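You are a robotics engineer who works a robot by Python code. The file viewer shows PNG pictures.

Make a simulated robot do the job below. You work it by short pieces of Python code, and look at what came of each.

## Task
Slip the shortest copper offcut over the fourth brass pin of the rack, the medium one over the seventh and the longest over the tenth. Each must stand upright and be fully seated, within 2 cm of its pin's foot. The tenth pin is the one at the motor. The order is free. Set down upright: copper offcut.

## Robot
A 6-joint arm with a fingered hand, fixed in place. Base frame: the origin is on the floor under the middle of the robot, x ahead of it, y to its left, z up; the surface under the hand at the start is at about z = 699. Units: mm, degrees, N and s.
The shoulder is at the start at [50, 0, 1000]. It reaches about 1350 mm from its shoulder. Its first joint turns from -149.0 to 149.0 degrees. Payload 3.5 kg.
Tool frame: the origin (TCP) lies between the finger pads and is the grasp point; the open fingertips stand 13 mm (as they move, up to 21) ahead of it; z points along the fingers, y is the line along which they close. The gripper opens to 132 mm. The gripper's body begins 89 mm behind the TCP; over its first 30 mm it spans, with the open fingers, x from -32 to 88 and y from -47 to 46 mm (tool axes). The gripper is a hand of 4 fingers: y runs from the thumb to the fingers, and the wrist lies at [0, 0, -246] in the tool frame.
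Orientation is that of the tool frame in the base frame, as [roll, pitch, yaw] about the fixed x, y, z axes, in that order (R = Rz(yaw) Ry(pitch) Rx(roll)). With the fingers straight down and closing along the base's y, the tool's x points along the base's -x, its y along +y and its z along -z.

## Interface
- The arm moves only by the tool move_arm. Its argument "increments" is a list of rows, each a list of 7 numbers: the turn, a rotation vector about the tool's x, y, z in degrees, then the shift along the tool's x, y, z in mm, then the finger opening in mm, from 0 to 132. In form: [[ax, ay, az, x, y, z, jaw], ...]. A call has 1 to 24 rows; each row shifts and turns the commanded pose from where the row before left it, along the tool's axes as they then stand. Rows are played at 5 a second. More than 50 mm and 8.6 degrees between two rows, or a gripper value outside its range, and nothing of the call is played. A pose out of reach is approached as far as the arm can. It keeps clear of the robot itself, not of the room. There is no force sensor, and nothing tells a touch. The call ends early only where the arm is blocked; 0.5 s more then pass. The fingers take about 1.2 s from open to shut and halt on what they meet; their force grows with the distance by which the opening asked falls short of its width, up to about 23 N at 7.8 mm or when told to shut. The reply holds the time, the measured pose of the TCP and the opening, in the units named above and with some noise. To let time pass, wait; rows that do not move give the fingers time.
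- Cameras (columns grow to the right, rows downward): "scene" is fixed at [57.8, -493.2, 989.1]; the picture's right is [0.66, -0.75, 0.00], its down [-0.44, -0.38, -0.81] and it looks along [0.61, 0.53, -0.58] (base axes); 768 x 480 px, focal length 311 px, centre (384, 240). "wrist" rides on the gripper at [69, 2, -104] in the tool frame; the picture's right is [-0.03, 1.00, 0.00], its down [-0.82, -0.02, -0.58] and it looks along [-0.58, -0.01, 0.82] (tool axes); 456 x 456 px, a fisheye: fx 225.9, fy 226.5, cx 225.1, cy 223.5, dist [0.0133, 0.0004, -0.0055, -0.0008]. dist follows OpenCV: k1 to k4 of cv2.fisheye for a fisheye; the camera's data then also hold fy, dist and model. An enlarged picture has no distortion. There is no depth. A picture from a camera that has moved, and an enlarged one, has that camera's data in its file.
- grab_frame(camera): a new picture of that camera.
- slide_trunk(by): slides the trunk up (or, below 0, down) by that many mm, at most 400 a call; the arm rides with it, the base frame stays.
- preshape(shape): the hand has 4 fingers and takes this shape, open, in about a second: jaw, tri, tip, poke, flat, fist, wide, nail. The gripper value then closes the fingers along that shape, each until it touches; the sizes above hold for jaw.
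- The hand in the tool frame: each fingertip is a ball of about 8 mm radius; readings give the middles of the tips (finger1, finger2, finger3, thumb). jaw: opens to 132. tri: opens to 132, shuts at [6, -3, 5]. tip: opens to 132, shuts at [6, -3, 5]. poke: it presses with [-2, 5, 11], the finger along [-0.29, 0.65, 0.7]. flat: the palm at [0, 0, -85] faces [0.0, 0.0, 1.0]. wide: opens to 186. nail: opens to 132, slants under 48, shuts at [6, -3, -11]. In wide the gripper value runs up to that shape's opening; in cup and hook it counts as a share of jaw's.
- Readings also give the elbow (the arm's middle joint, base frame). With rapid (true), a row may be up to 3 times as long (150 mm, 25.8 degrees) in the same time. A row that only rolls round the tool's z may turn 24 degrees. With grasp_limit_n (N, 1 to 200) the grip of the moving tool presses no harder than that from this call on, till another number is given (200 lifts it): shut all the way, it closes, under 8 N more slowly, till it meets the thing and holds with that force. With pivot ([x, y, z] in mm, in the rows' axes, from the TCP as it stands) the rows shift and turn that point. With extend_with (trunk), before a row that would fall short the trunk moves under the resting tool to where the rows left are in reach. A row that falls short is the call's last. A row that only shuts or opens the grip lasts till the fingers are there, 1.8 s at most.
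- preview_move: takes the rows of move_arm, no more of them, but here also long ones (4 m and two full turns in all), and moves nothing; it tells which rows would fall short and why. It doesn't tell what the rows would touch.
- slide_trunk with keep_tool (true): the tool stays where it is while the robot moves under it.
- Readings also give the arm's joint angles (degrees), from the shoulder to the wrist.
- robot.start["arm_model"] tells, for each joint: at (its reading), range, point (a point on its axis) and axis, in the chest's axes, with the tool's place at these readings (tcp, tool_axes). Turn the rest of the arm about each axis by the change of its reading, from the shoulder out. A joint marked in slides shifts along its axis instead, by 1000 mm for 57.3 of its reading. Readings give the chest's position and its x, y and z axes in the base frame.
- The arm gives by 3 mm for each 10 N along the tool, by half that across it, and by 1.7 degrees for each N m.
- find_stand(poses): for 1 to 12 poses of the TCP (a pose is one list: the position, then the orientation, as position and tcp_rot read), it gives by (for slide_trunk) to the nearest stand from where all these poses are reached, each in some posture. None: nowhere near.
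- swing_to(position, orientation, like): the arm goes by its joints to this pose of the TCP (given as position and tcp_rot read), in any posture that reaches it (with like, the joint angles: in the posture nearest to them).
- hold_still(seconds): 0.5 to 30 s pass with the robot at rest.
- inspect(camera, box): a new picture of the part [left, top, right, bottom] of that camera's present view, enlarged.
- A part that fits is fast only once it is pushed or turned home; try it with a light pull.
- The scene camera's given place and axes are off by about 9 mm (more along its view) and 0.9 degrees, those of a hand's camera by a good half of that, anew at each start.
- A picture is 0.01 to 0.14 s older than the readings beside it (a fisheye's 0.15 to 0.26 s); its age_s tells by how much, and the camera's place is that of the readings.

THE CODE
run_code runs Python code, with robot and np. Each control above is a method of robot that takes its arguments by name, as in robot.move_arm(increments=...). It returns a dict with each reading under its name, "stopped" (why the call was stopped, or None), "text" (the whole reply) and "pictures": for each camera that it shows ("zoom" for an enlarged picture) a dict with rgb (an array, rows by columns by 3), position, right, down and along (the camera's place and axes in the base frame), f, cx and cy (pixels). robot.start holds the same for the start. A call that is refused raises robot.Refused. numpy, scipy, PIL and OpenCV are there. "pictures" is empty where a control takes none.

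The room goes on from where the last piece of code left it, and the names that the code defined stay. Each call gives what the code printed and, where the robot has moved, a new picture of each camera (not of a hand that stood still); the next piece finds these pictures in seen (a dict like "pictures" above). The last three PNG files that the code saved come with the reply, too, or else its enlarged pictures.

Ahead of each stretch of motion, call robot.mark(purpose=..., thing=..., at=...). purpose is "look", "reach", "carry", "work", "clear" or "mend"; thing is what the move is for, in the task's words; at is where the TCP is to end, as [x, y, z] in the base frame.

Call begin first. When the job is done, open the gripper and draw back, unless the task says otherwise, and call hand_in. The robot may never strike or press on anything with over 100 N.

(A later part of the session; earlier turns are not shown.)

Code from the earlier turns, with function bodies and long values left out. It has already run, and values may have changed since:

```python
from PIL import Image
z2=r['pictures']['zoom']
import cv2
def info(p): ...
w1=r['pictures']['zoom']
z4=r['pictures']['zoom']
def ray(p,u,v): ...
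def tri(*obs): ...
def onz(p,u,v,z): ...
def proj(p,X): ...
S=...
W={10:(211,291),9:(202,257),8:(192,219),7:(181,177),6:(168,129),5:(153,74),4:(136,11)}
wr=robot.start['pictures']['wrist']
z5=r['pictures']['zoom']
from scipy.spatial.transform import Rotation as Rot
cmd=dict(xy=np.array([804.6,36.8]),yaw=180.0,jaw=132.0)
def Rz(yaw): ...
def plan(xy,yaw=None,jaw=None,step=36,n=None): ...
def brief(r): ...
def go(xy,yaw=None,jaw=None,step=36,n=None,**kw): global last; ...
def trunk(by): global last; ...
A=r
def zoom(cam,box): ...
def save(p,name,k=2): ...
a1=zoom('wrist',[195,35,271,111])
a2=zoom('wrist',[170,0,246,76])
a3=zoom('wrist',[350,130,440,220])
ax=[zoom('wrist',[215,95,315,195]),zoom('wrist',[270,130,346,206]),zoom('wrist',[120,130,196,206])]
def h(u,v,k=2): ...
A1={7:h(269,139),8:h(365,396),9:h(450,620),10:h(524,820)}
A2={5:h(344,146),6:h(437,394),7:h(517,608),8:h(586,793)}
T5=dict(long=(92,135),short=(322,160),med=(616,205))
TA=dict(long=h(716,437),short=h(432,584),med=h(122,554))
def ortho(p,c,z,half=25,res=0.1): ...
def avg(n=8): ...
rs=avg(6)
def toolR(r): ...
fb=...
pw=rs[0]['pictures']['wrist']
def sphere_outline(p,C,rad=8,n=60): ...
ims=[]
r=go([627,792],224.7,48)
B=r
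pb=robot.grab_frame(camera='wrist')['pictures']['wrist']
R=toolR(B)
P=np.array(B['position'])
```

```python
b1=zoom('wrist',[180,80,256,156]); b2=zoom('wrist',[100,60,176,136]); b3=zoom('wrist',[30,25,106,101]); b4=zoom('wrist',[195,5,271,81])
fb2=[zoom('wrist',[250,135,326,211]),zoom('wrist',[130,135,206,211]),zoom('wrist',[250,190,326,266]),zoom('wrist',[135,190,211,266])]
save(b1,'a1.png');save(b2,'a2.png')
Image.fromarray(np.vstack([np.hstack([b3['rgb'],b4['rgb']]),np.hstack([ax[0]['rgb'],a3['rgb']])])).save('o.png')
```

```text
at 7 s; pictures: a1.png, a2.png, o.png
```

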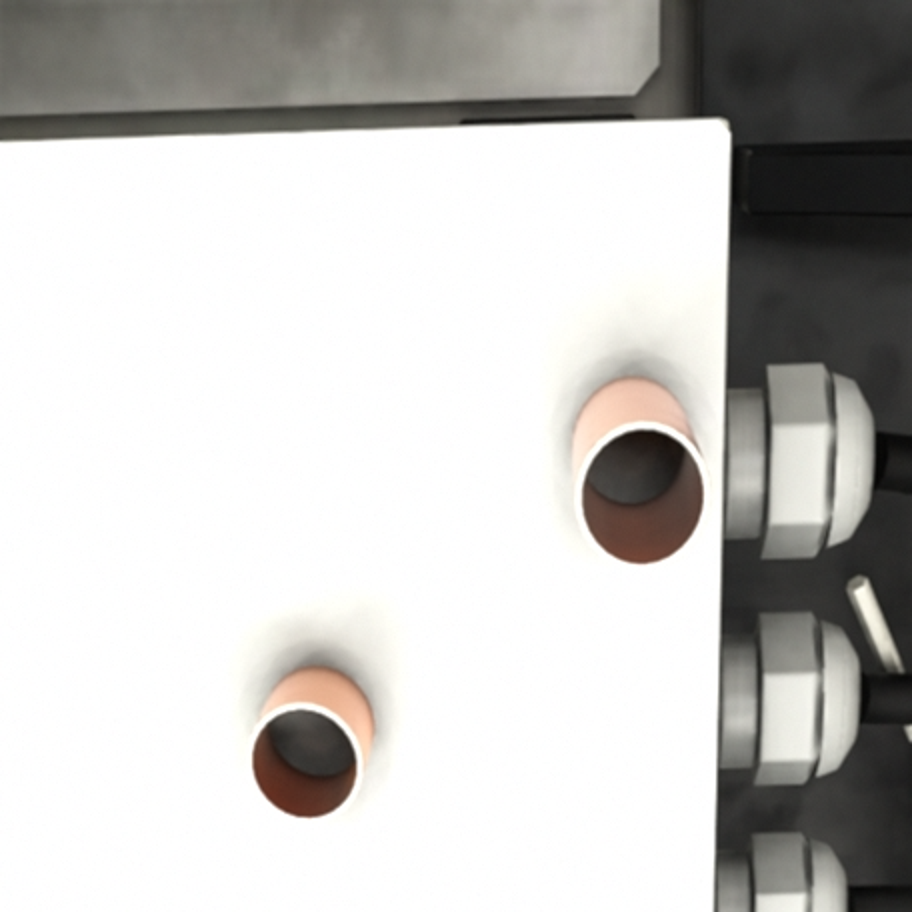

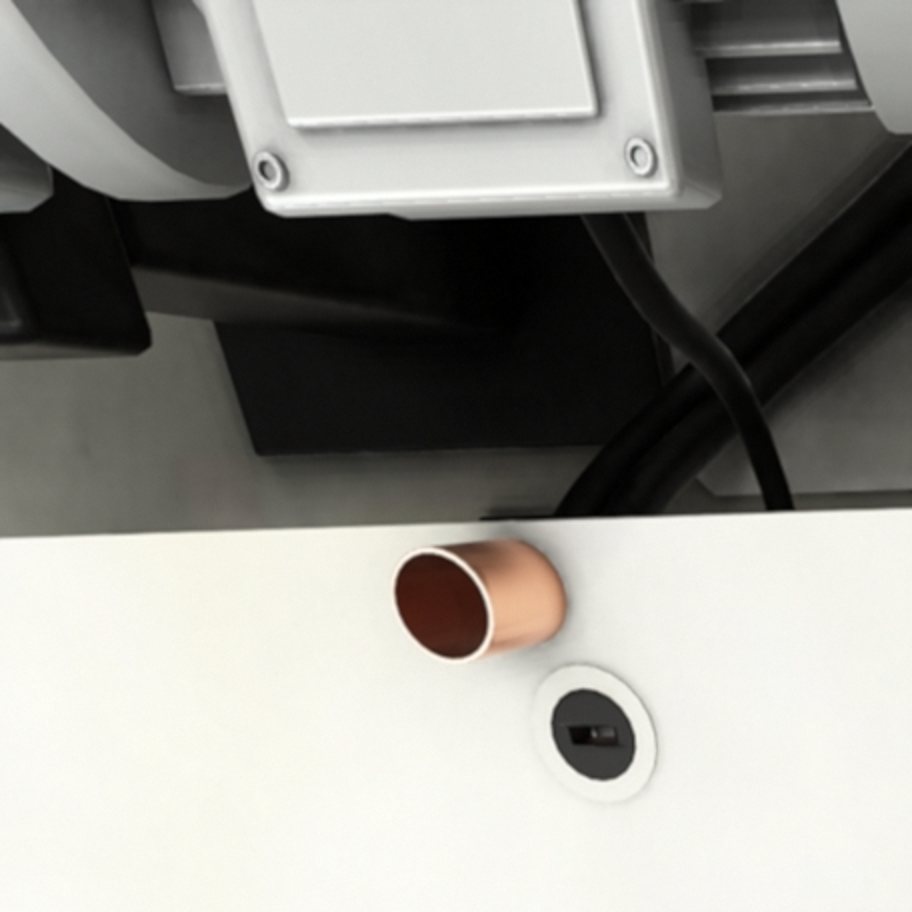

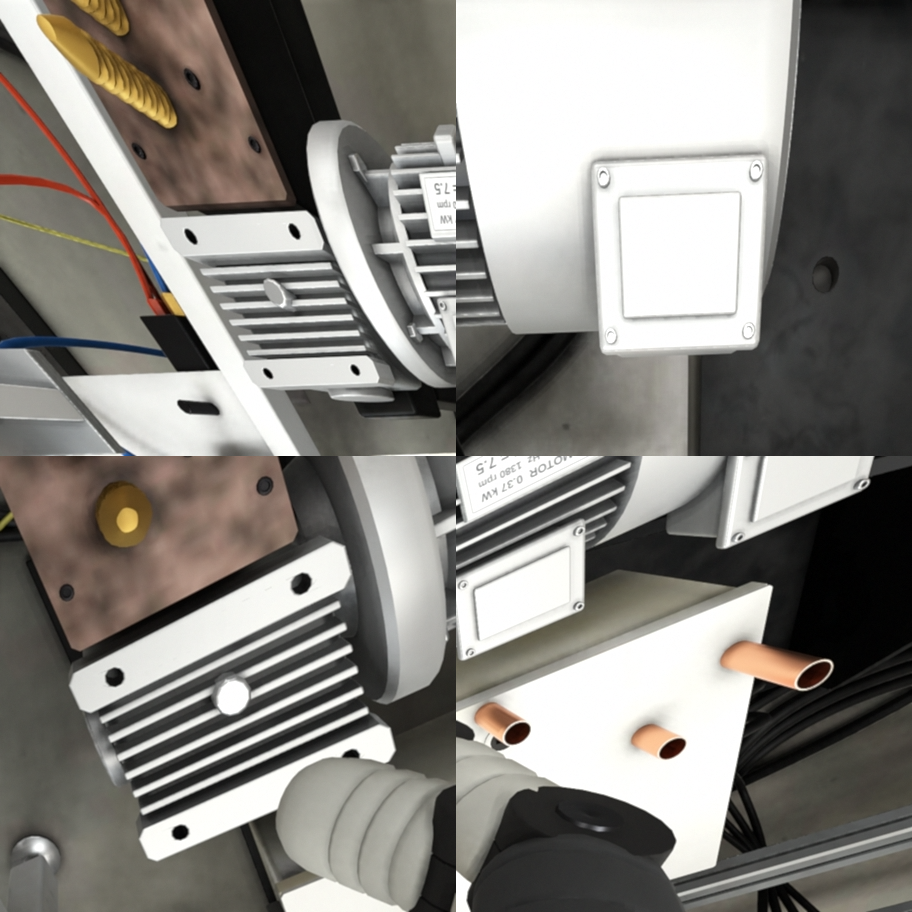

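```python
from scipy.optimize import least_squares
OBS=[]  # (name, picture, u, v, sigma_px)
def add(n,p,uv,s=1.0): OBS.append((n,p,float(uv[0]),float(uv[1]),s))
for k in S: add(f'p{k}',z4,S[k])
for k in W: add(f'p{k}',w1,W[k])
for k in A1: add(f'p{k}',a1,A1[k],.7)
for k in A2: add(f'p{k}',a2,A2[k],.7)
add('p10',b3,(48,27),2); add('p10',ax[0],(127,63))
for k in T5: add(k,z5,T5[k],1.5); add(k,a3,TA[k],.7)
add('med',w1,(426,325)); add('long',b1,h(642,496),.7); add('short',b1,h(305,763),.7); add('med',b2,h(442,605),.7)
F={'g1':[(ax[0],114,221),(b3,191,236),(w1,164,362),(z4,464,55)],
'g2':[(ax[0],301,127),(b3,294,231),(w1,247,298),(z4,325,58)],
'g3':[(ax[0],180,376),(b3,268,373),(w1,183,413),(z2,717,270)],
'g4':[(b3,355,370),(w1,260,358),(z2,575,272)],
's1':[(ax[0],67,136),(b3,139,151),(w1,148,339),(z4,470,89)],
's2':[(ax[0],265,30),(a1,*h(790,753)),(b3,254,146),(w1,233,267),(z4,322,92)],
's3':[(a1,*h(643,677)),(b3,192,78),(z4,356,111)],
's4':[(a2,*h(341,561)),(w1,93,205),(z4,452,224)],
's5':[(a2,*h(679,307)),(w1,195,88),(z4,287,228)],
't1':[(a3,*h(29,393)),(b2,*h(267,169)),(z5,641,344)],
't2':[(a3,*h(245,300)),(b2,*h(640,156)),(z5,418,348)],
't3':[(a3,*h(566,162)),(b4,155,335),(z5,124,354)],
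't4':[(a3,*h(813,56)),(b4,293,331)],
'c1':[(a3,*h(633,262)),(b1,*h(730,120)),(z5,48,354)],
'lock':[(b2,*h(594,734)),(w1,380,343)]}
for n,L in F.items():
    for p,u,v in L: add(n,p,(u,v),3 if n=='lock' else 1.2)
def is_scene(p): return abs(p['position'][1]+493.2)<1
def key(p): return tuple(np.round(p['position'],1))
def corr(p,c,e=None):
    M=np.array([p['right'],p['down'],p['along']]).T
    U,_,Vt=np.linalg.svd(M);M=U@Vt
    pos=p['position']+M@c[3:6]; M=M@Rot.from_rotvec(np.radians(c[:3])).as_matrix()
    if e is not None: pos=pos+e[3:6]; M=Rot.from_rotvec(np.radians(e[:3])).as_matrix()@M
    q=dict(p); q.update(position=pos,right=M[:,0],down=M[:,1],along=M[:,2]); return q
CAL={}
def BA(extra=None,verbose=True,sp=0.5,sr=0.08):
    names=sorted({o[0] for o in OBS if sum(x[0]==o[0] for x in OBS)>1}); obs=[o for o in OBS if o[0] in names]
    poses=sorted({key(o[1]) for o in obs if not is_scene(o[1])})
    X0=[tri(*[(o[1],o[2],o[3]) for o in obs if o[0]==n])[0] for n in names]
    x0=np.r_[np.zeros(12+6*len(poses)),np.ravel(X0)]
    pics={id(o[1]):o[1] for o in obs}
    def res(x):
        cw,cs=x[:6],x[6:12];E=x[12:12+6*len(poses)].reshape(-1,6);X=dict(zip(names,x[12+6*len(poses):].reshape(-1,3)))
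        Q={i:(corr(p,cs) if is_scene(p) else corr(p,cw,E[poses.index(key(p))])) for i,p in pics.items()}
        r=[(proj(Q[id(p)],X[n])-[u,v])/s for n,p,u,v,s in obs]
        r+= [cw/[.4,.4,.4,4,4,4],cs/[.6,.6,.6,6,6,9],(E/[sr,sr,sr,sp,sp,sp]).ravel()]
        if extra: r.append(extra(cw,X))
        return np.concatenate(r)
    s=least_squares(res,x0,loss='soft_l1',f_scale=1.5); x=s.x
    sd=np.sqrt(np.diag(np.linalg.inv(s.jac.T@s.jac)))
    CAL.update(cw=x[:6],cs=x[6:12],E=dict(zip(poses,x[12:12+6*len(poses)].reshape(-1,6))),X=dict(zip(names,x[12+6*len(poses):].reshape(-1,3))))
    if verbose:
        print('cw',x[:6],sd[:6]);print('cs',x[6:12],sd[6:12])
        for k,v in CAL['E'].items(): print(np.array(k),v)
        rr=s.fun[:2*len(obs)].reshape(-1,2);print('rms',rr.std(),'big',[(o[0],np.round(q,1)) for o,q in zip(obs,rr) if np.abs(q).max()>2])
        for n in names: print(n,CAL['X'][n],end='; ')
def C(p): return corr(p,CAL['cs']) if is_scene(p) else corr(p,CAL['cw'],CAL['E'].get(key(p)))
BA()
ims=[]
R=toolR(B);P=np.array(B['position'])
for p in fb2:
    im=np.ascontiguousarray(p['rgb']).copy()
    for t in B['fingertips']:
        for q in sphere_outline(C(p),P+R@np.array(t)): cv2.circle(im,(int(round(q[0])),int(round(q[1]))),1,(255,0,0),-1)
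    ims.append(im)
Image.fromarray(np.vstack([np.hstack([ims[1],ims[0]]),np.hstack([ims[3],ims[2]])])).save('o.png')
```

```text
cw [-0.2   0.06 -0.3  -1.6  -0.24  2.2 ] [0.23 0.17 0.18 3.32 3.5  3.92]
cs [-0.54 -0.15 -0.55  0.66 -3.48 -7.36] [0.22 0.21 0.21 3.29 4.56 4.66]
[577.6 743.9 858.3] [-0.03 -0.02  0.02  0.03 -0.12  0.02]
[666.1 306.5 857.5] [ 0.09 -0.04 -0.03  0.08  0.37 -0.05]
[736.1  37.1 856.8] [-0.02  0.04  0.03 -0.11 -0.21 -0.01]
rms 0.40044892053361575 big [('c1', array([-1.2, -2.3]))]
c1 [564.   771.15 421.43]; g1 [749.76 362.91 444.65]; g2 [686.5  426.06 444.89]; g3 [810.78 423.33 444.4 ]; g4 [747.08 486.87 445.1 ]; lock [733.48 665.13 421.06]; long [609.99 793.24 482.64]; med [717.89 636.48 466.8 ]; p10 [686.7  339.92 492.01]; p4 [538.98 192.33 491.75]; p5 [563.42 216.68 492.14]; p6 [588.12 241.35 492.36]; p7 [612.82 265.98 492.5 ]; p8 [637.46 290.56 492.37]; p9 [662.   315.19 491.93]; s1 [723.91 329.74 442.2 ]; s2 [659.3  394.48 442.18]; s3 [656.96 358.48 442.85]; s4 [611.29 216.85 441.57]; s5 [546.48 281.5  442.  ]; short [687.36 783.68 452.29]; t1 [679.23 570.86 448.07]; t2 [626.47 623.82 448.08]; t3 [557.25 692.69 448.26]; t4 [510.   740.33 448.19];
at 7 s; pictures: o.png
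```

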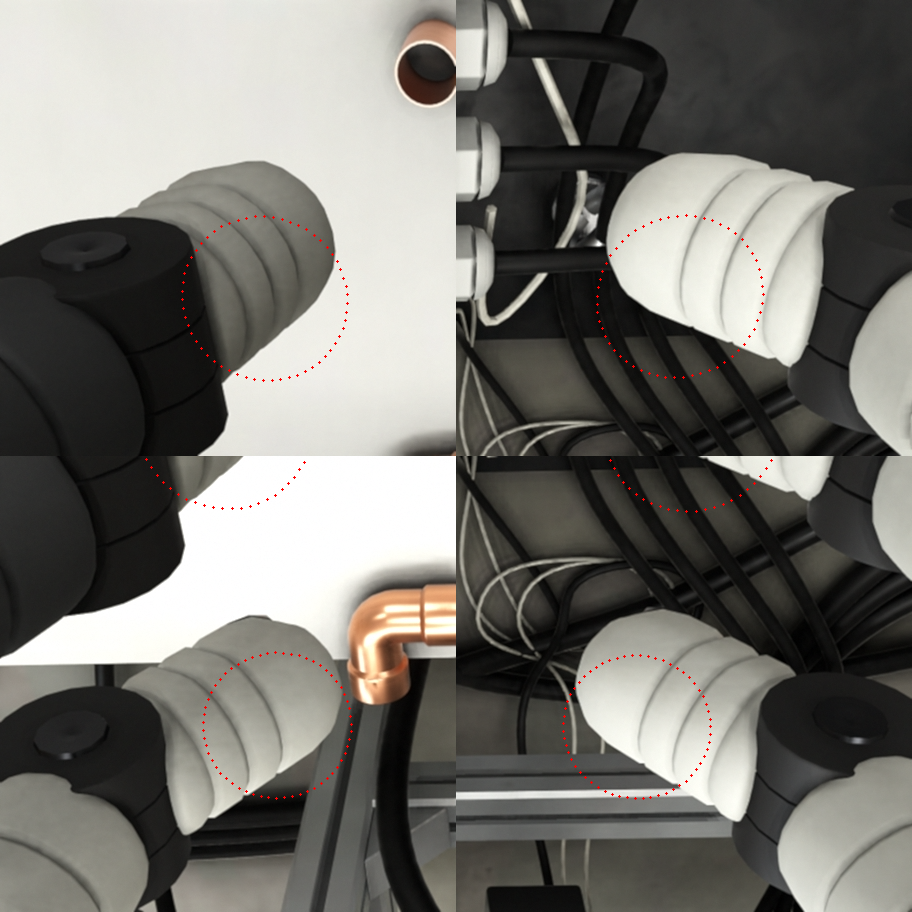

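```python
def edge_refine(p,c,rad,angs,win=14):
    g=cv2.GaussianBlur(p['rgb'].astype('f4'),(0,0),1.0); pts=[]
    for a in angs:
        d=np.array([np.cos(a),-np.sin(a)]); t=np.arange(rad-win,rad+win,0.25); q=np.array(c)+t[:,None]*d
        v=cv2.remap(g,q[:,0].astype('f4')[None],q[:,1].astype('f4')[None],cv2.INTER_LINEAR)[0]
        gr=np.linalg.norm(np.gradient(v,axis=0),axis=1); pts.append(q[np.argmax(gr)])
    return np.array(pts)
tipsets=[(fb2[1],3,(251,246),83,(-35,100)),(fb2[0],0,(234,236),82,(80,215)),(fb2[3],2,(266,232),73,(-35,90)),(fb2[2],1,(192,229),73,(90,215)),
         (fb[1],3,(272,280),80,(-30,100)),(fb[0],0,(148,272),76,(85,215)),(fb[3],2,(270,237),72,(-30,80)),(fb[2],1,(163,226),70,(100,215))]
ims=[];TIP=[]
for i,(p,j,c,rad,(a0,a1_)) in enumerate(tipsets):
    pts=edge_refine(p,c,rad,np.radians(np.linspace(a0,a1_,24)),10)
    im=np.ascontiguousarray(p['rgb']).copy()
    for q in pts: cv2.circle(im,(int(round(q[0])),int(round(q[1]))),2,(255,0,0),-1)
    ims.append(im)
    D=np.array([[(u-p['cx'])/p['f'],(v-p['cy'])/p['f'],1] for u,v in pts]);D/=np.linalg.norm(D,axis=1)[:,None]
    TIP.append((j,i//4,D))
Image.fromarray(np.vstack([np.hstack(ims[:4]),np.hstack(ims[4:])])).save('o.png')
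# nominal camera in the tool frame, averaged over the three stands
Ms=[];Ts=[]
for r_,p in ((robot.start,wr),(A,a1),(B,b1)):
    R=toolR(r_);Ms.append(R.T@np.array([p['right'],p['down'],p['along']]).T);Ts.append(R.T@(p['position']-np.array(r_['position'])))
M0=Rot.from_matrix(np.array(Ms)).mean().as_matrix();T0=np.mean(Ts,0);print(M0.T*100,T0)
def tipres(cw,rad=8,dy=0):
    M=M0@Rot.from_rotvec(np.radians(cw[:3])).as_matrix();T=T0+M0@cw[3:6];out=[]
    for j,s,D in TIP:
        w=(32.0,34.1)[s]+dy; c=np.array([[18,w,5],[-18,w,5],[-18,-w,5],[18,-w,5]][j])
        d=D@M.T; out.append(np.linalg.norm(np.cross(c-T,d),axis=1)-rad)
    return np.concatenate(out)
s=least_squares(lambda x:tipres(np.r_[CAL['cw'][:3],x[:3]],x[3],x[4]),[0,0,0,8,0],loss='soft_l1',f_scale=.2);print(s.x,s.fun.std())
s=least_squares(lambda x:tipres(np.r_[CAL['cw'][:3],x[:3]],x[3]),[0,0,0,8],loss='soft_l1',f_scale=.2);print(s.x,s.fun.std())
print(np.round(s.fun.reshape(8,-1).mean(1),2))
```

```text
[[ -2.39  99.97   0.  ]
 [-81.61  -1.95 -57.76]
 [-57.75  -1.39  81.63]] [  69.28    0.17 -103.69]
[-1.8   4.82  8.94  7.22 -0.89] 0.4304456219899431
[-1.86  4.59  7.82  7.81] 0.4394017707489128
[ 0.23  0.32  0.17  0.26 -0.63 -0.36 -0.27 -0.41]
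at 7 s; pictures: o.png
```

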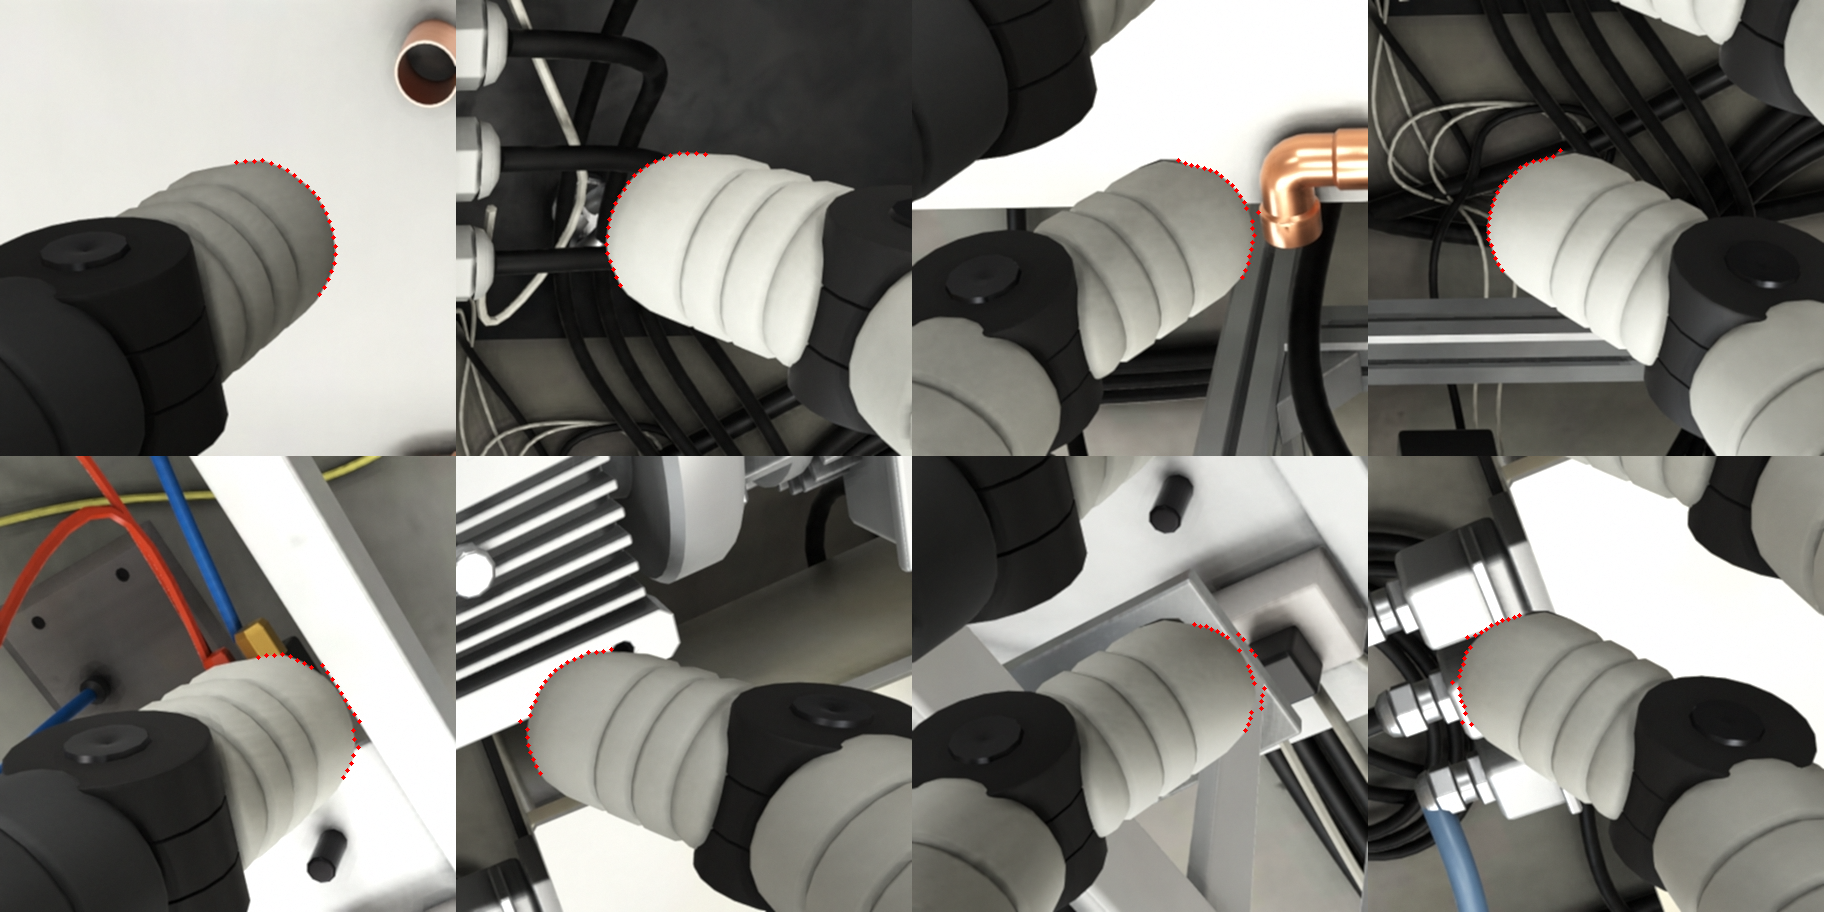

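```python
TIP=[t for t in TIP if t[1]==0]
s=least_squares(lambda x:tipres(np.r_[CAL['cw'][:3],x[:3]],x[3]),[0,0,0,8],loss='soft_l1',f_scale=.2);print(s.x,s.fun.std())
TR=s.x[3]
ex=lambda cw,X: tipres(cw,TR)/0.6
BA(ex)
print()
r=trunk(-220); Cc=r
pc=robot.grab_frame(camera='wrist')['pictures']['wrist']; print(pc['position'])
uv=proj(C(pc),CAL['X']['long']);print(uv)
c1=zoom('wrist',[uv[0]-45,uv[1]-55,uv[0]+45,uv[1]+35]); save(c1,'a1.png')
uv=proj(C(pc),CAL['X']['short']);print(uv)
c2=zoom('wrist',[uv[0]-38,uv[1]-45,uv[0]+38,uv[1]+31]); save(c2,'a2.png')
```

```text
[-1.79  4.64  7.7   8.02] 0.16348185251414069
cw [-0.14  0.08 -0.32 -1.83  4.77  7.6 ] [0.2  0.12 0.08 0.28 0.45 0.39]
cs [-0.57 -0.16 -0.58  5.04 -3.11 -8.28] [0.2  0.16 0.17 2.43 4.06 3.81]
[577.6 743.9 858.3] [-0.02 -0.04  0.02  0.15 -0.07 -0.02]
[666.1 306.5 857.5] [ 0.07 -0.02 -0.03 -0.06  0.25 -0.  ]
[736.1  37.1 856.8] [-0.02  0.04  0.02 -0.1  -0.14 -0.01]
rms 0.4009471009331445 big [('c1', array([-1.2, -2.3]))]
c1 [569.18 775.98 416.76]; g1 [756.45 365.02 440.29]; g2 [692.72 428.58 440.54]; g3 [817.84 425.87 439.98]; g4 [753.71 489.82 440.71]; lock [739.88 669.33 416.52]; long [615.53 798.28 478.36]; med [724.24 640.46 462.5 ]; p10 [693.03 341.89 488.03]; p4 [544.28 193.18 487.84]; p5 [568.92 217.72 488.22]; p6 [593.79 242.59 488.41]; p7 [618.66 267.41 488.53]; p8 [643.47 292.18 488.38]; p9 [668.17 316.99 487.91]; s1 [730.43 331.61 437.86]; s2 [665.35 396.77 437.84]; s3 [663.01 360.52 438.54]; s4 [617.08 217.89 437.29]; s5 [551.76 282.97 437.72]; short [693.44 788.68 447.76]; t1 [685.33 574.36 443.67]; t2 [632.18 627.66 443.66]; t3 [562.43 696.98 443.83]; t4 [514.85 744.93 443.87]; 
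{'stopped': None, 'time': 10.3, 'position': [628.3, 791.3, 531.6], 'tcp_rot': [-179.9, -0.1, -135.4], 'grip_width': 47.6, 'fingertips': [[18.0, 32.4, 5.0], [-18.3, 31.8, 4.5], [-17.7, -32.0, 5.6], [18.6, -31.9, 5.5]], 'joint angles': [-53.9, 0.0, 14.9, 13.7, -0.1, -90.1, -80.7], 'chest position': [0.0, 0.2, 779.0]}
[578.  742.1 637.4]
[248.81 164.24]
[180.19 202.54]
at 10 s; pictures: scene, wrist, a1.png, a2.png
```

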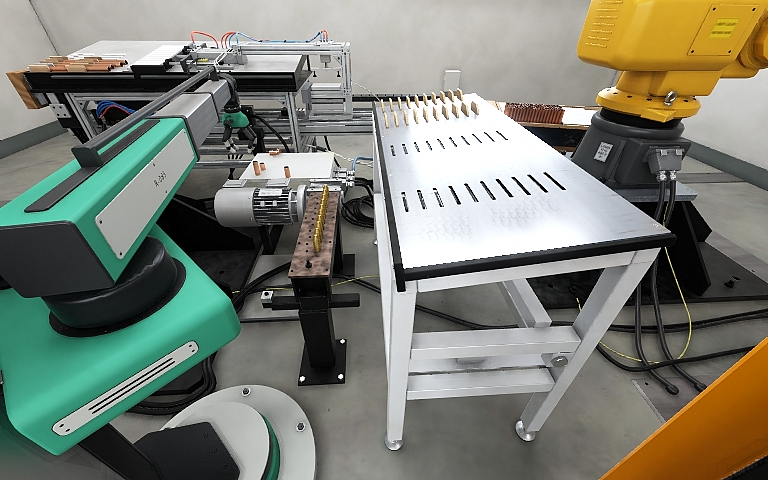

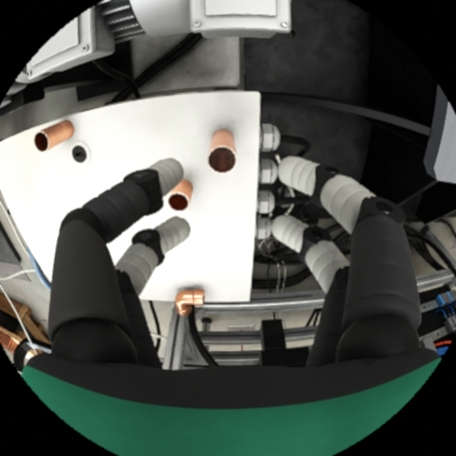

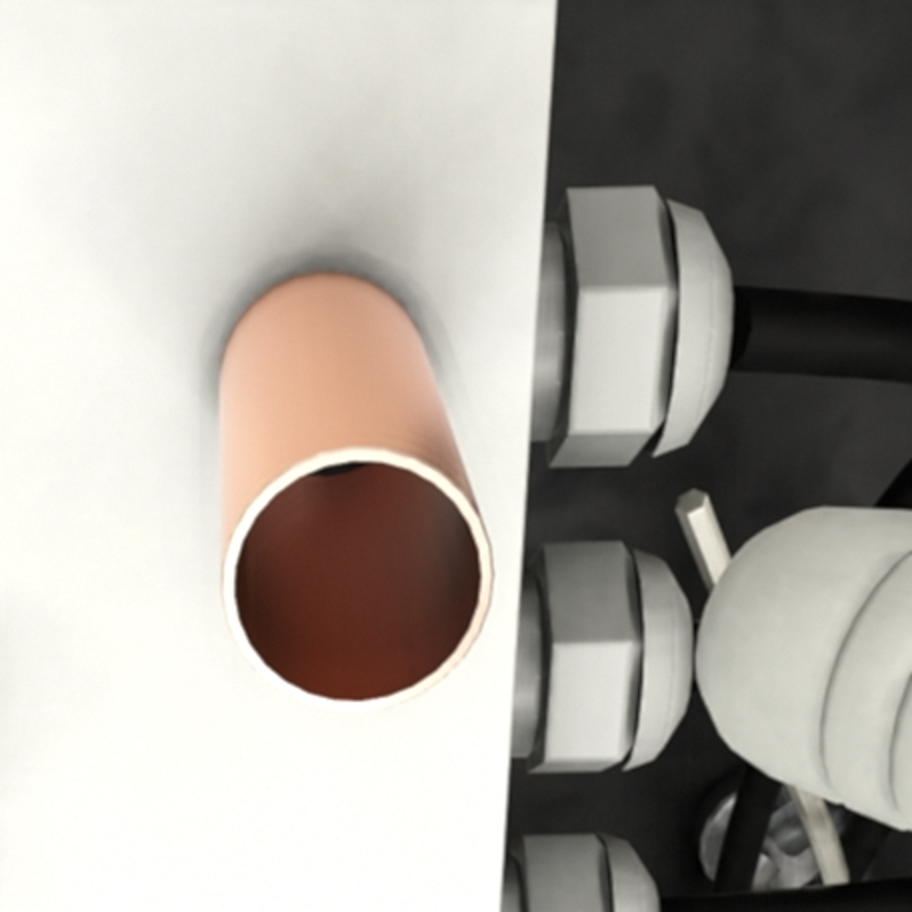

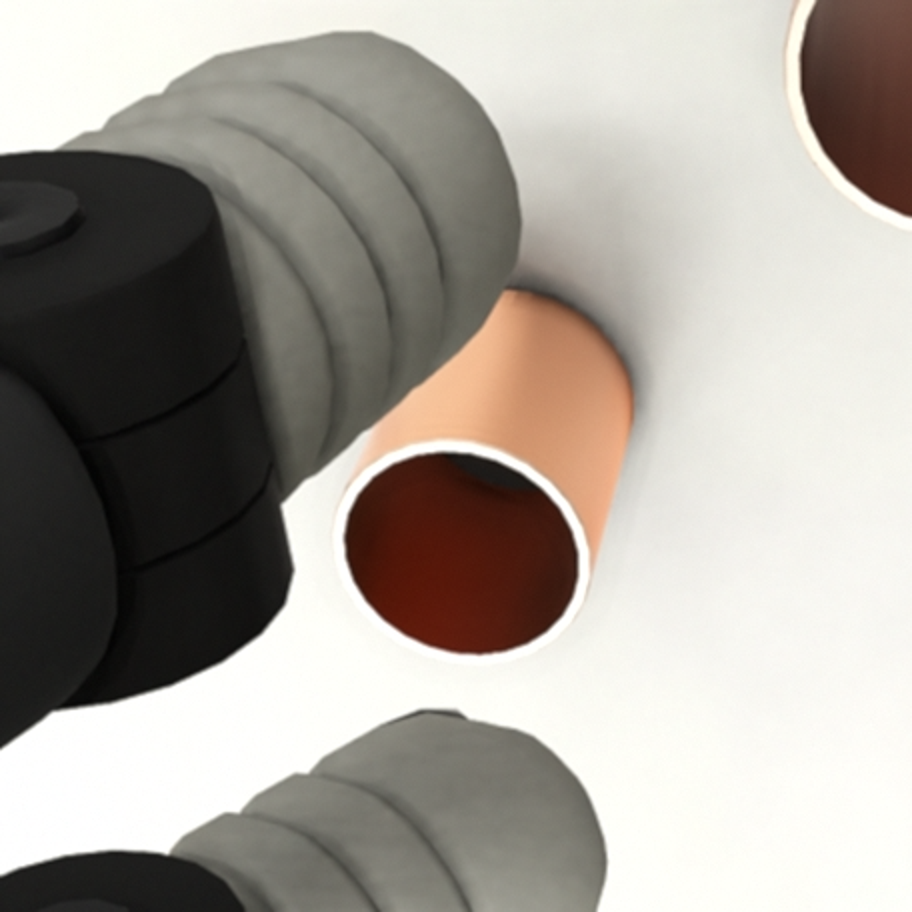

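```python
pc2=robot.grab_frame(camera='wrist')['pictures']['wrist']; print(pc2['position'],pc2['age_s'],pc['age_s'],c1['age_s'],c2['age_s'])
print(c1['position'],c1['f'],c1['cx'],c1['cy']);print(c2['position'],c2['f'],c2['cx'],c2['cy'])
c3=zoom('wrist',[190,105,280,195]); print(c3['position'],c3['f'],c3['cx'],c3['cy'])
z8=zoom('scene',[235,150,299,190])
Image.fromarray(np.vstack([np.hstack([pc['rgb'],pc2['rgb']]),np.hstack([c1['rgb'],c3['rgb']])])).save('o.png')
Image.fromarray(np.vstack([z5['rgb'],z8['rgb']])).save('a1.png')
```

```text
[578.  742.1 637.8] 0.196 0.176 0.162 0.196
[578.  742.1 637.5] 988.3 109.4 562.3
[578.  742.1 637.8] 1251.2 494.3 395.2
[578.  742.1 637.8] 990.7 178.1 581.3
at 10 s; pictures: o.png, a1.png
```

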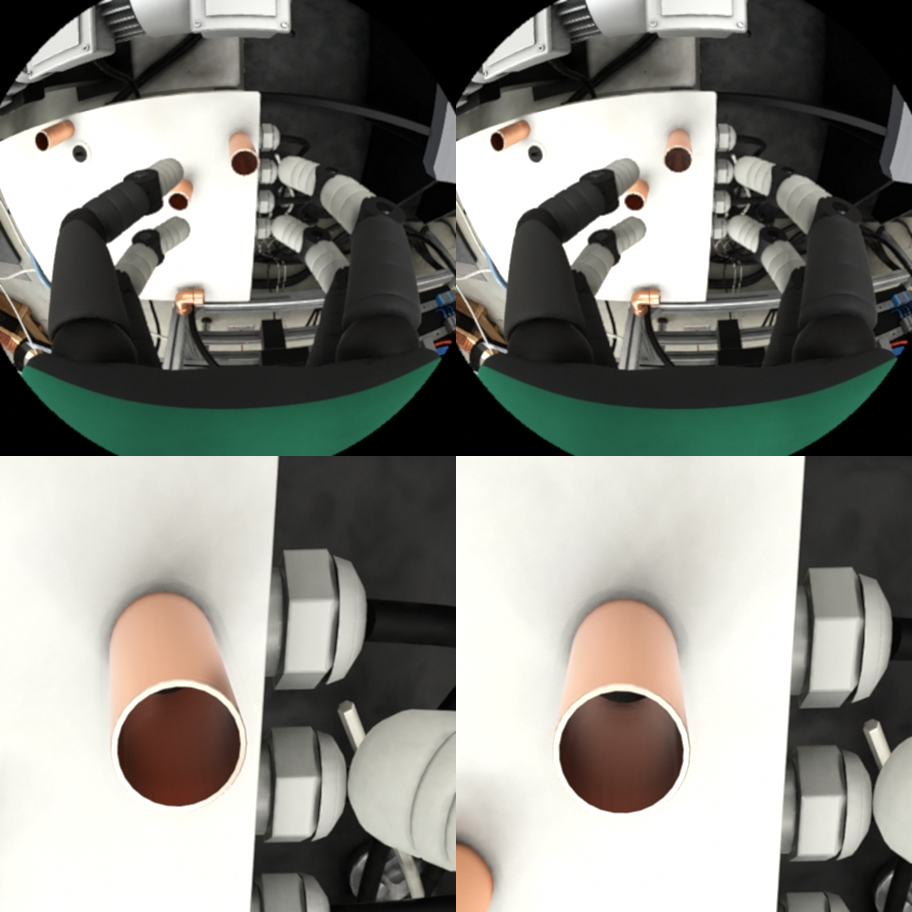

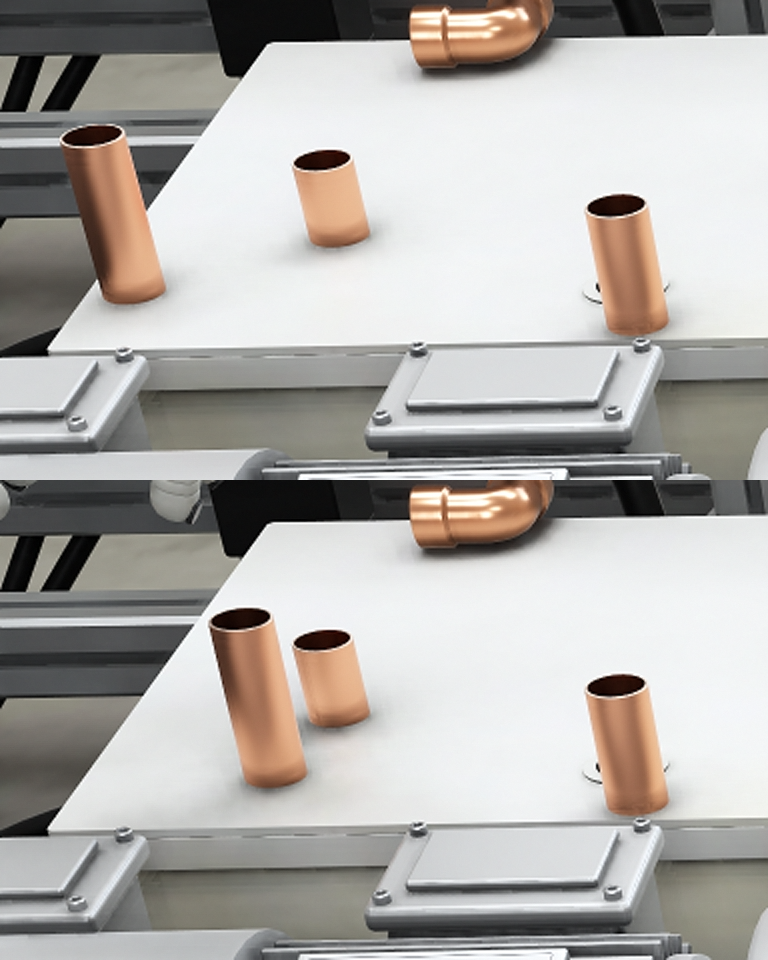

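```python
r=robot.hold_still(seconds=0.8); brief(r); last=r
pc2=robot.grab_frame(camera='wrist')['pictures']['wrist']; print(pc2['position'],pc2['age_s'])
z9=zoom('scene',[235,150,299,190])
Image.fromarray(np.vstack([z8['rgb'],z9['rgb']])).save('a1.png')
Image.fromarray(pc2['rgb']).resize((912,912),Image.LANCZOS).save('a.png')
```

```text
{'stopped': None, 'time': 11.2, 'position': [628.3, 791.3, 532.1], 'tcp_rot': [-179.9, -0.1, -135.4], 'grip_width': 47.6, 'fingertips': [[18.0, 32.4, 5.0], [-18.3, 31.8, 4.5], [-17.7, -32.0, 5.6], [18.6, -31.9, 5.5]], 'joint angles': [-53.9, 0.0, 14.9, 13.7, -0.1, -90.1, -80.7], 'chest position': [0.0, 0.2, 779.4]}
[578.  742.1 637.8] 0.195
at 11 s; pictures: scene, wrist, a1.png, a.png
```

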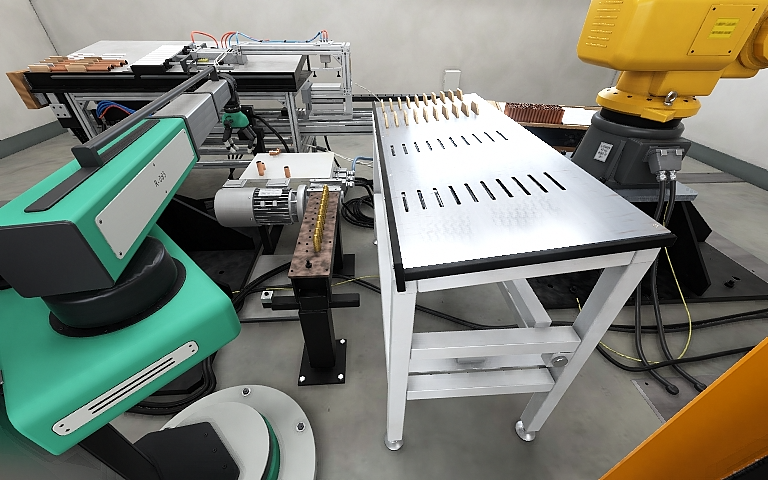

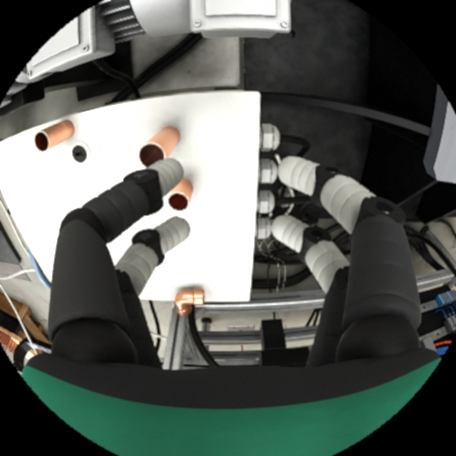

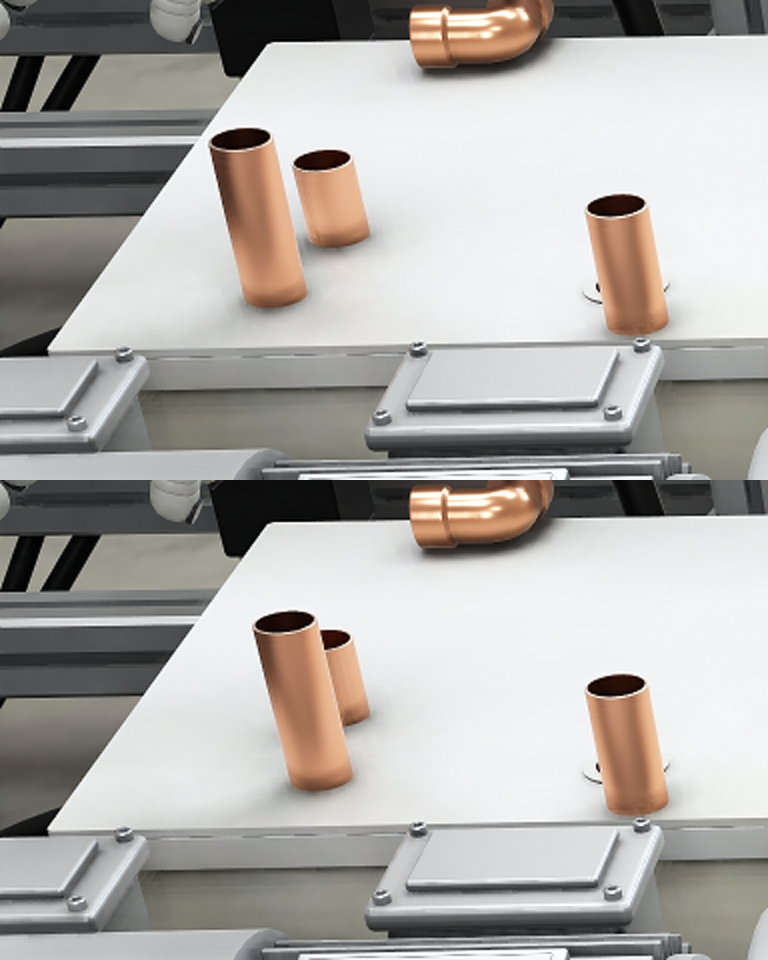

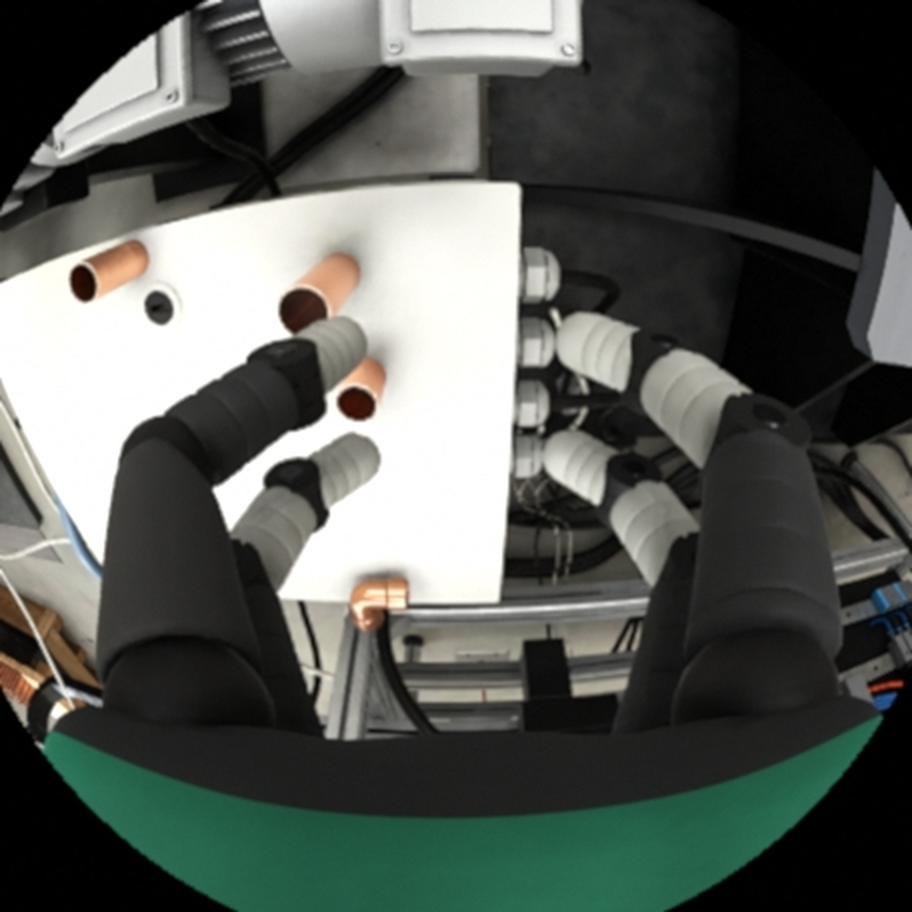

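```python
def zoom_at(X,size=76,dv=0,cam='wrist'):
    p=robot.grab_frame(camera=cam)['pictures'][cam]; u,v=proj(C(p),X); v+=dv; s=size/2
    if cam=='wrist':
        u=np.clip(u,s,456-s);v=np.clip(v,s,456-s); return zoom(cam,[u-s,v-s,u+s,v+s])
    return zoom(cam,[u-s*1.6,v-s,u+s*1.6,v+s])
def samp(p,X,blur=0.7):
    q=X-p['position'];zz=q@p['along']
    u=p['cx']+p['f']*(q@p['right'])/zz; v=p['cy']+p['f']*(q@p['down'])/zz
    g=cv2.GaussianBlur(p['rgb'].astype('f4'),(0,0),blur)
    return cv2.remap(g,u.astype('f4'),v.astype('f4'),cv2.INTER_LINEAR),u,v
def circfit(Pts):
    c=Pts.mean(0);s=least_squares(lambda x:np.linalg.norm(Pts-x[:2],axis=1)-x[2],[*c,10],loss='cauchy',f_scale=.1);return s.x,s.fun
def rim(p,X,r0=10.2,win=(3,1.5,.7),name=None):
    p=C(p);c=np.array(X[:2],float);z=X[2];r=r0
    for w in win:
        a=np.linspace(0,2*np.pi,72,endpoint=False);t=np.arange(r-w,r+w,.02)
        G=np.stack([c[0]+np.cos(a)[:,None]*t,c[1]+np.sin(a)[:,None]*t,np.full((72,len(t)),z)],-1)
        I,u,v=samp(p,G); I=I[...,1]; gr=np.gradient(cv2.GaussianBlur(I,(9,1),2),axis=1); k=gr.argmax(1)
        ok=gr.max(1)>0.35*np.median(gr.max(1)); Pts=G[np.arange(72),k,:2][ok]
        x,f=circfit(Pts); c=x[:2]; r=x[2]
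    if name:
        im=cv2.resize(np.ascontiguousarray(p['rgb']),None,fx=2,fy=2,interpolation=cv2.INTER_CUBIC)
        for q in Pts: uv=proj(p,[*q,z])*2+.5; cv2.circle(im,(int(round(uv[0])),int(round(uv[1]))),2,(0,255,0),-1)
        Image.fromarray(im).save(name)
    return np.r_[c,z],r,float(np.median(np.abs(f))),proj(p,[*c,z])
X=CAL['X']
for nm,p in (('short',b1),('short',c2),('long',b1),('med',b2)):
    print(nm,rim(p,X[nm]))
L2=onz(C(pc2),152,155,X['long'][2]); print(L2, onz(C(z9),285,141,X['long'][2]))
d1=zoom_at(L2,76,-8); print(rim(d1,L2,name='a1.png'))
d2=zoom_at(X['med'],76); print(rim(d2,X['med'],name='a2.png'))
d3=zoom_at(X['short'],76); print(rim(d3,X['short']))
d4=zoom('wrist',[170,0,300,130]);save(d4,'a3.png')
```

```text
short (array([693.7 , 788.72, 447.76]), np.float64(9.76143141480245), 0.05170658795264593, array([151.83, 381.81]))
short (array([694.99, 787.37, 447.76]), np.float64(9.963265027857148), 0.02657619086731433, array([230.47, 277.51]))
long (array([615.68, 798.45, 478.36]), np.float64(9.812692223172307), 0.04252811833797221, array([320.91, 248.41]))
med (array([724.54, 640.54, 462.5 ]), np.float64(9.780204012222862), 0.066939170520806, array([220.47, 303.02]))
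[658.29 740.87 478.36] [658.79 742.8  478.36]
(array([659.5 , 741.3 , 478.36]), np.float64(9.91087955084261), 0.020112721253947363, array([255.13, 305.43]))
(array([725.56, 638.33, 462.5 ]), np.float64(9.826904391409418), 0.06780416632500774, array([287.08, 269.48]))
(array([694.68, 787.19, 447.76]), np.float64(9.92598496223463), 0.02493337857980471, array([228.53, 234.74]))
at 11 s; pictures: a1.png, a2.png, a3.png
```

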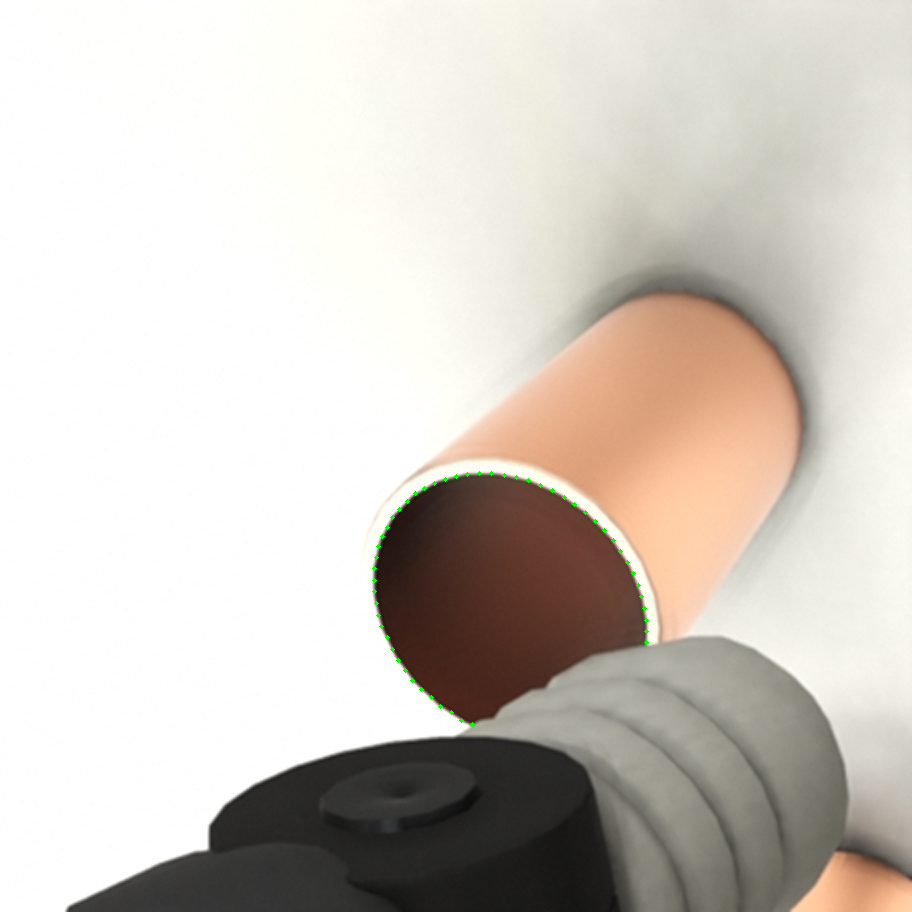

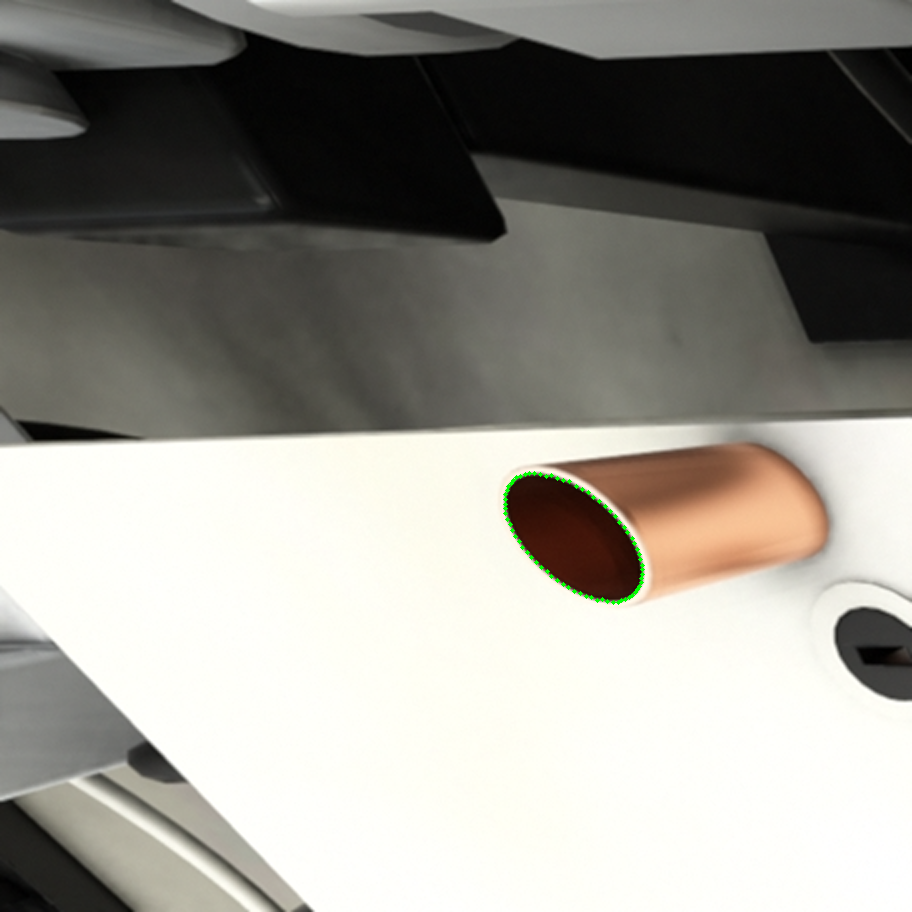

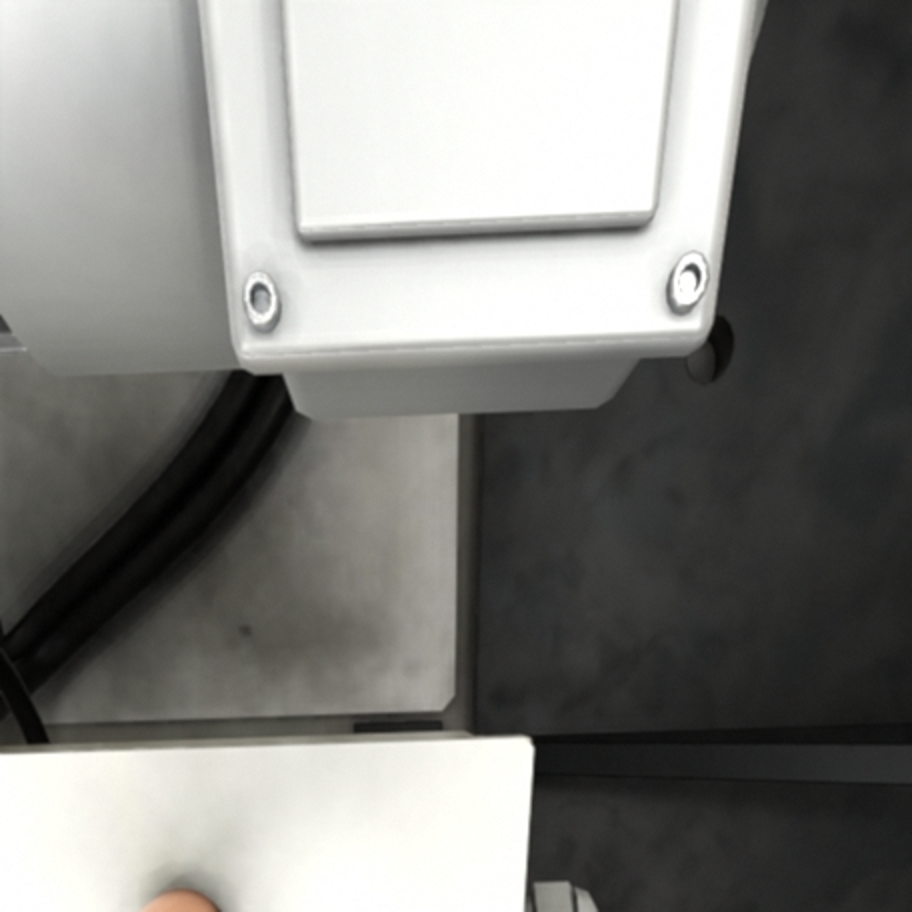

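```python
def Mc(): return M0@Rot.from_rotvec(np.radians(CAL['cw'][:3])).as_matrix(), T0+M0@CAL['cw'][3:6]
def rel(p,X):
    q=C(p); M,T=Mc(); xc=np.array([q['right'],q['down'],q['along']])@(np.array(X)-q['position']); return T+M@xc
def plan(xy,yaw=None,jaw=None,step=36,n=None):
    xy=np.array(xy,float); yaw=cmd['yaw'] if yaw is None else yaw; jaw=cmd['jaw'] if jaw is None else jaw
    D=np.linalg.norm(xy-cmd['xy'])
    if n is None: n=int(max(1,np.ceil(D/step)+ (2 if D>30 else 0),np.ceil(abs(yaw-cmd['yaw'])/6)))
    w=np.array([min(1,(i+1)/3,(n-i)/3) for i in range(n)],float); w/=w.sum()
    rows=[];y=cmd['yaw']
    for wi in w:
        d=Rz(y).T@np.r_[(xy-cmd['xy'])*wi,0]; dy=(yaw-cmd['yaw'])*wi
        rows.append([0,0,float(-dy),float(d[0]),float(d[1]),0,float(jaw)]); y+=dy
    return rows,dict(xy=xy,yaw=yaw,jaw=jaw)
def toolshift(dx,dy): return cmd['xy']+(Rz(cmd['yaw'])@np.array([dx,dy,0]))[:2]
Lr=rim(d1,L2)[0]; t=rel(d1,Lr); print(t)
tgt=toolshift(t[0]-18,t[1]); print(tgt)
robot.mark(purpose='reach',thing='longest copper offcut',at=[float(tgt[0]),float(tgt[1]),475])
r=go(tgt,jaw=38)
e1=zoom_at(Lr,80,-10); o=rim(e1,Lr,name='a1.png'); print(o,rel(e1,o[0]))
```

```text
[ 11.62 -57.47  55.73]
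[671.96 755.64]
{'stopped': None, 'time': 12.4, 'position': [672.6, 754.7, 534.0], 'tcp_rot': [180.0, -0.1, -135.4], 'grip_width': 37.8, 'fingertips': [[18.0, 27.5, 5.7], [-17.5, 26.7, 5.3], [-17.9, -26.9, 5.2], [17.8, -26.9, 5.0]], 'joint angles': [-50.5, 0.0, 14.9, 13.7, -0.1, -90.1, -84.1], 'chest position': [0.0, 0.2, 779.4]}
(array([660.02, 741.13, 478.36]), np.float64(9.905117173980212), 0.01954160540487493, array([221.89, 304.48])) [18.35 -0.24 55.34]
at 12 s; pictures: scene, wrist, a1.png
```

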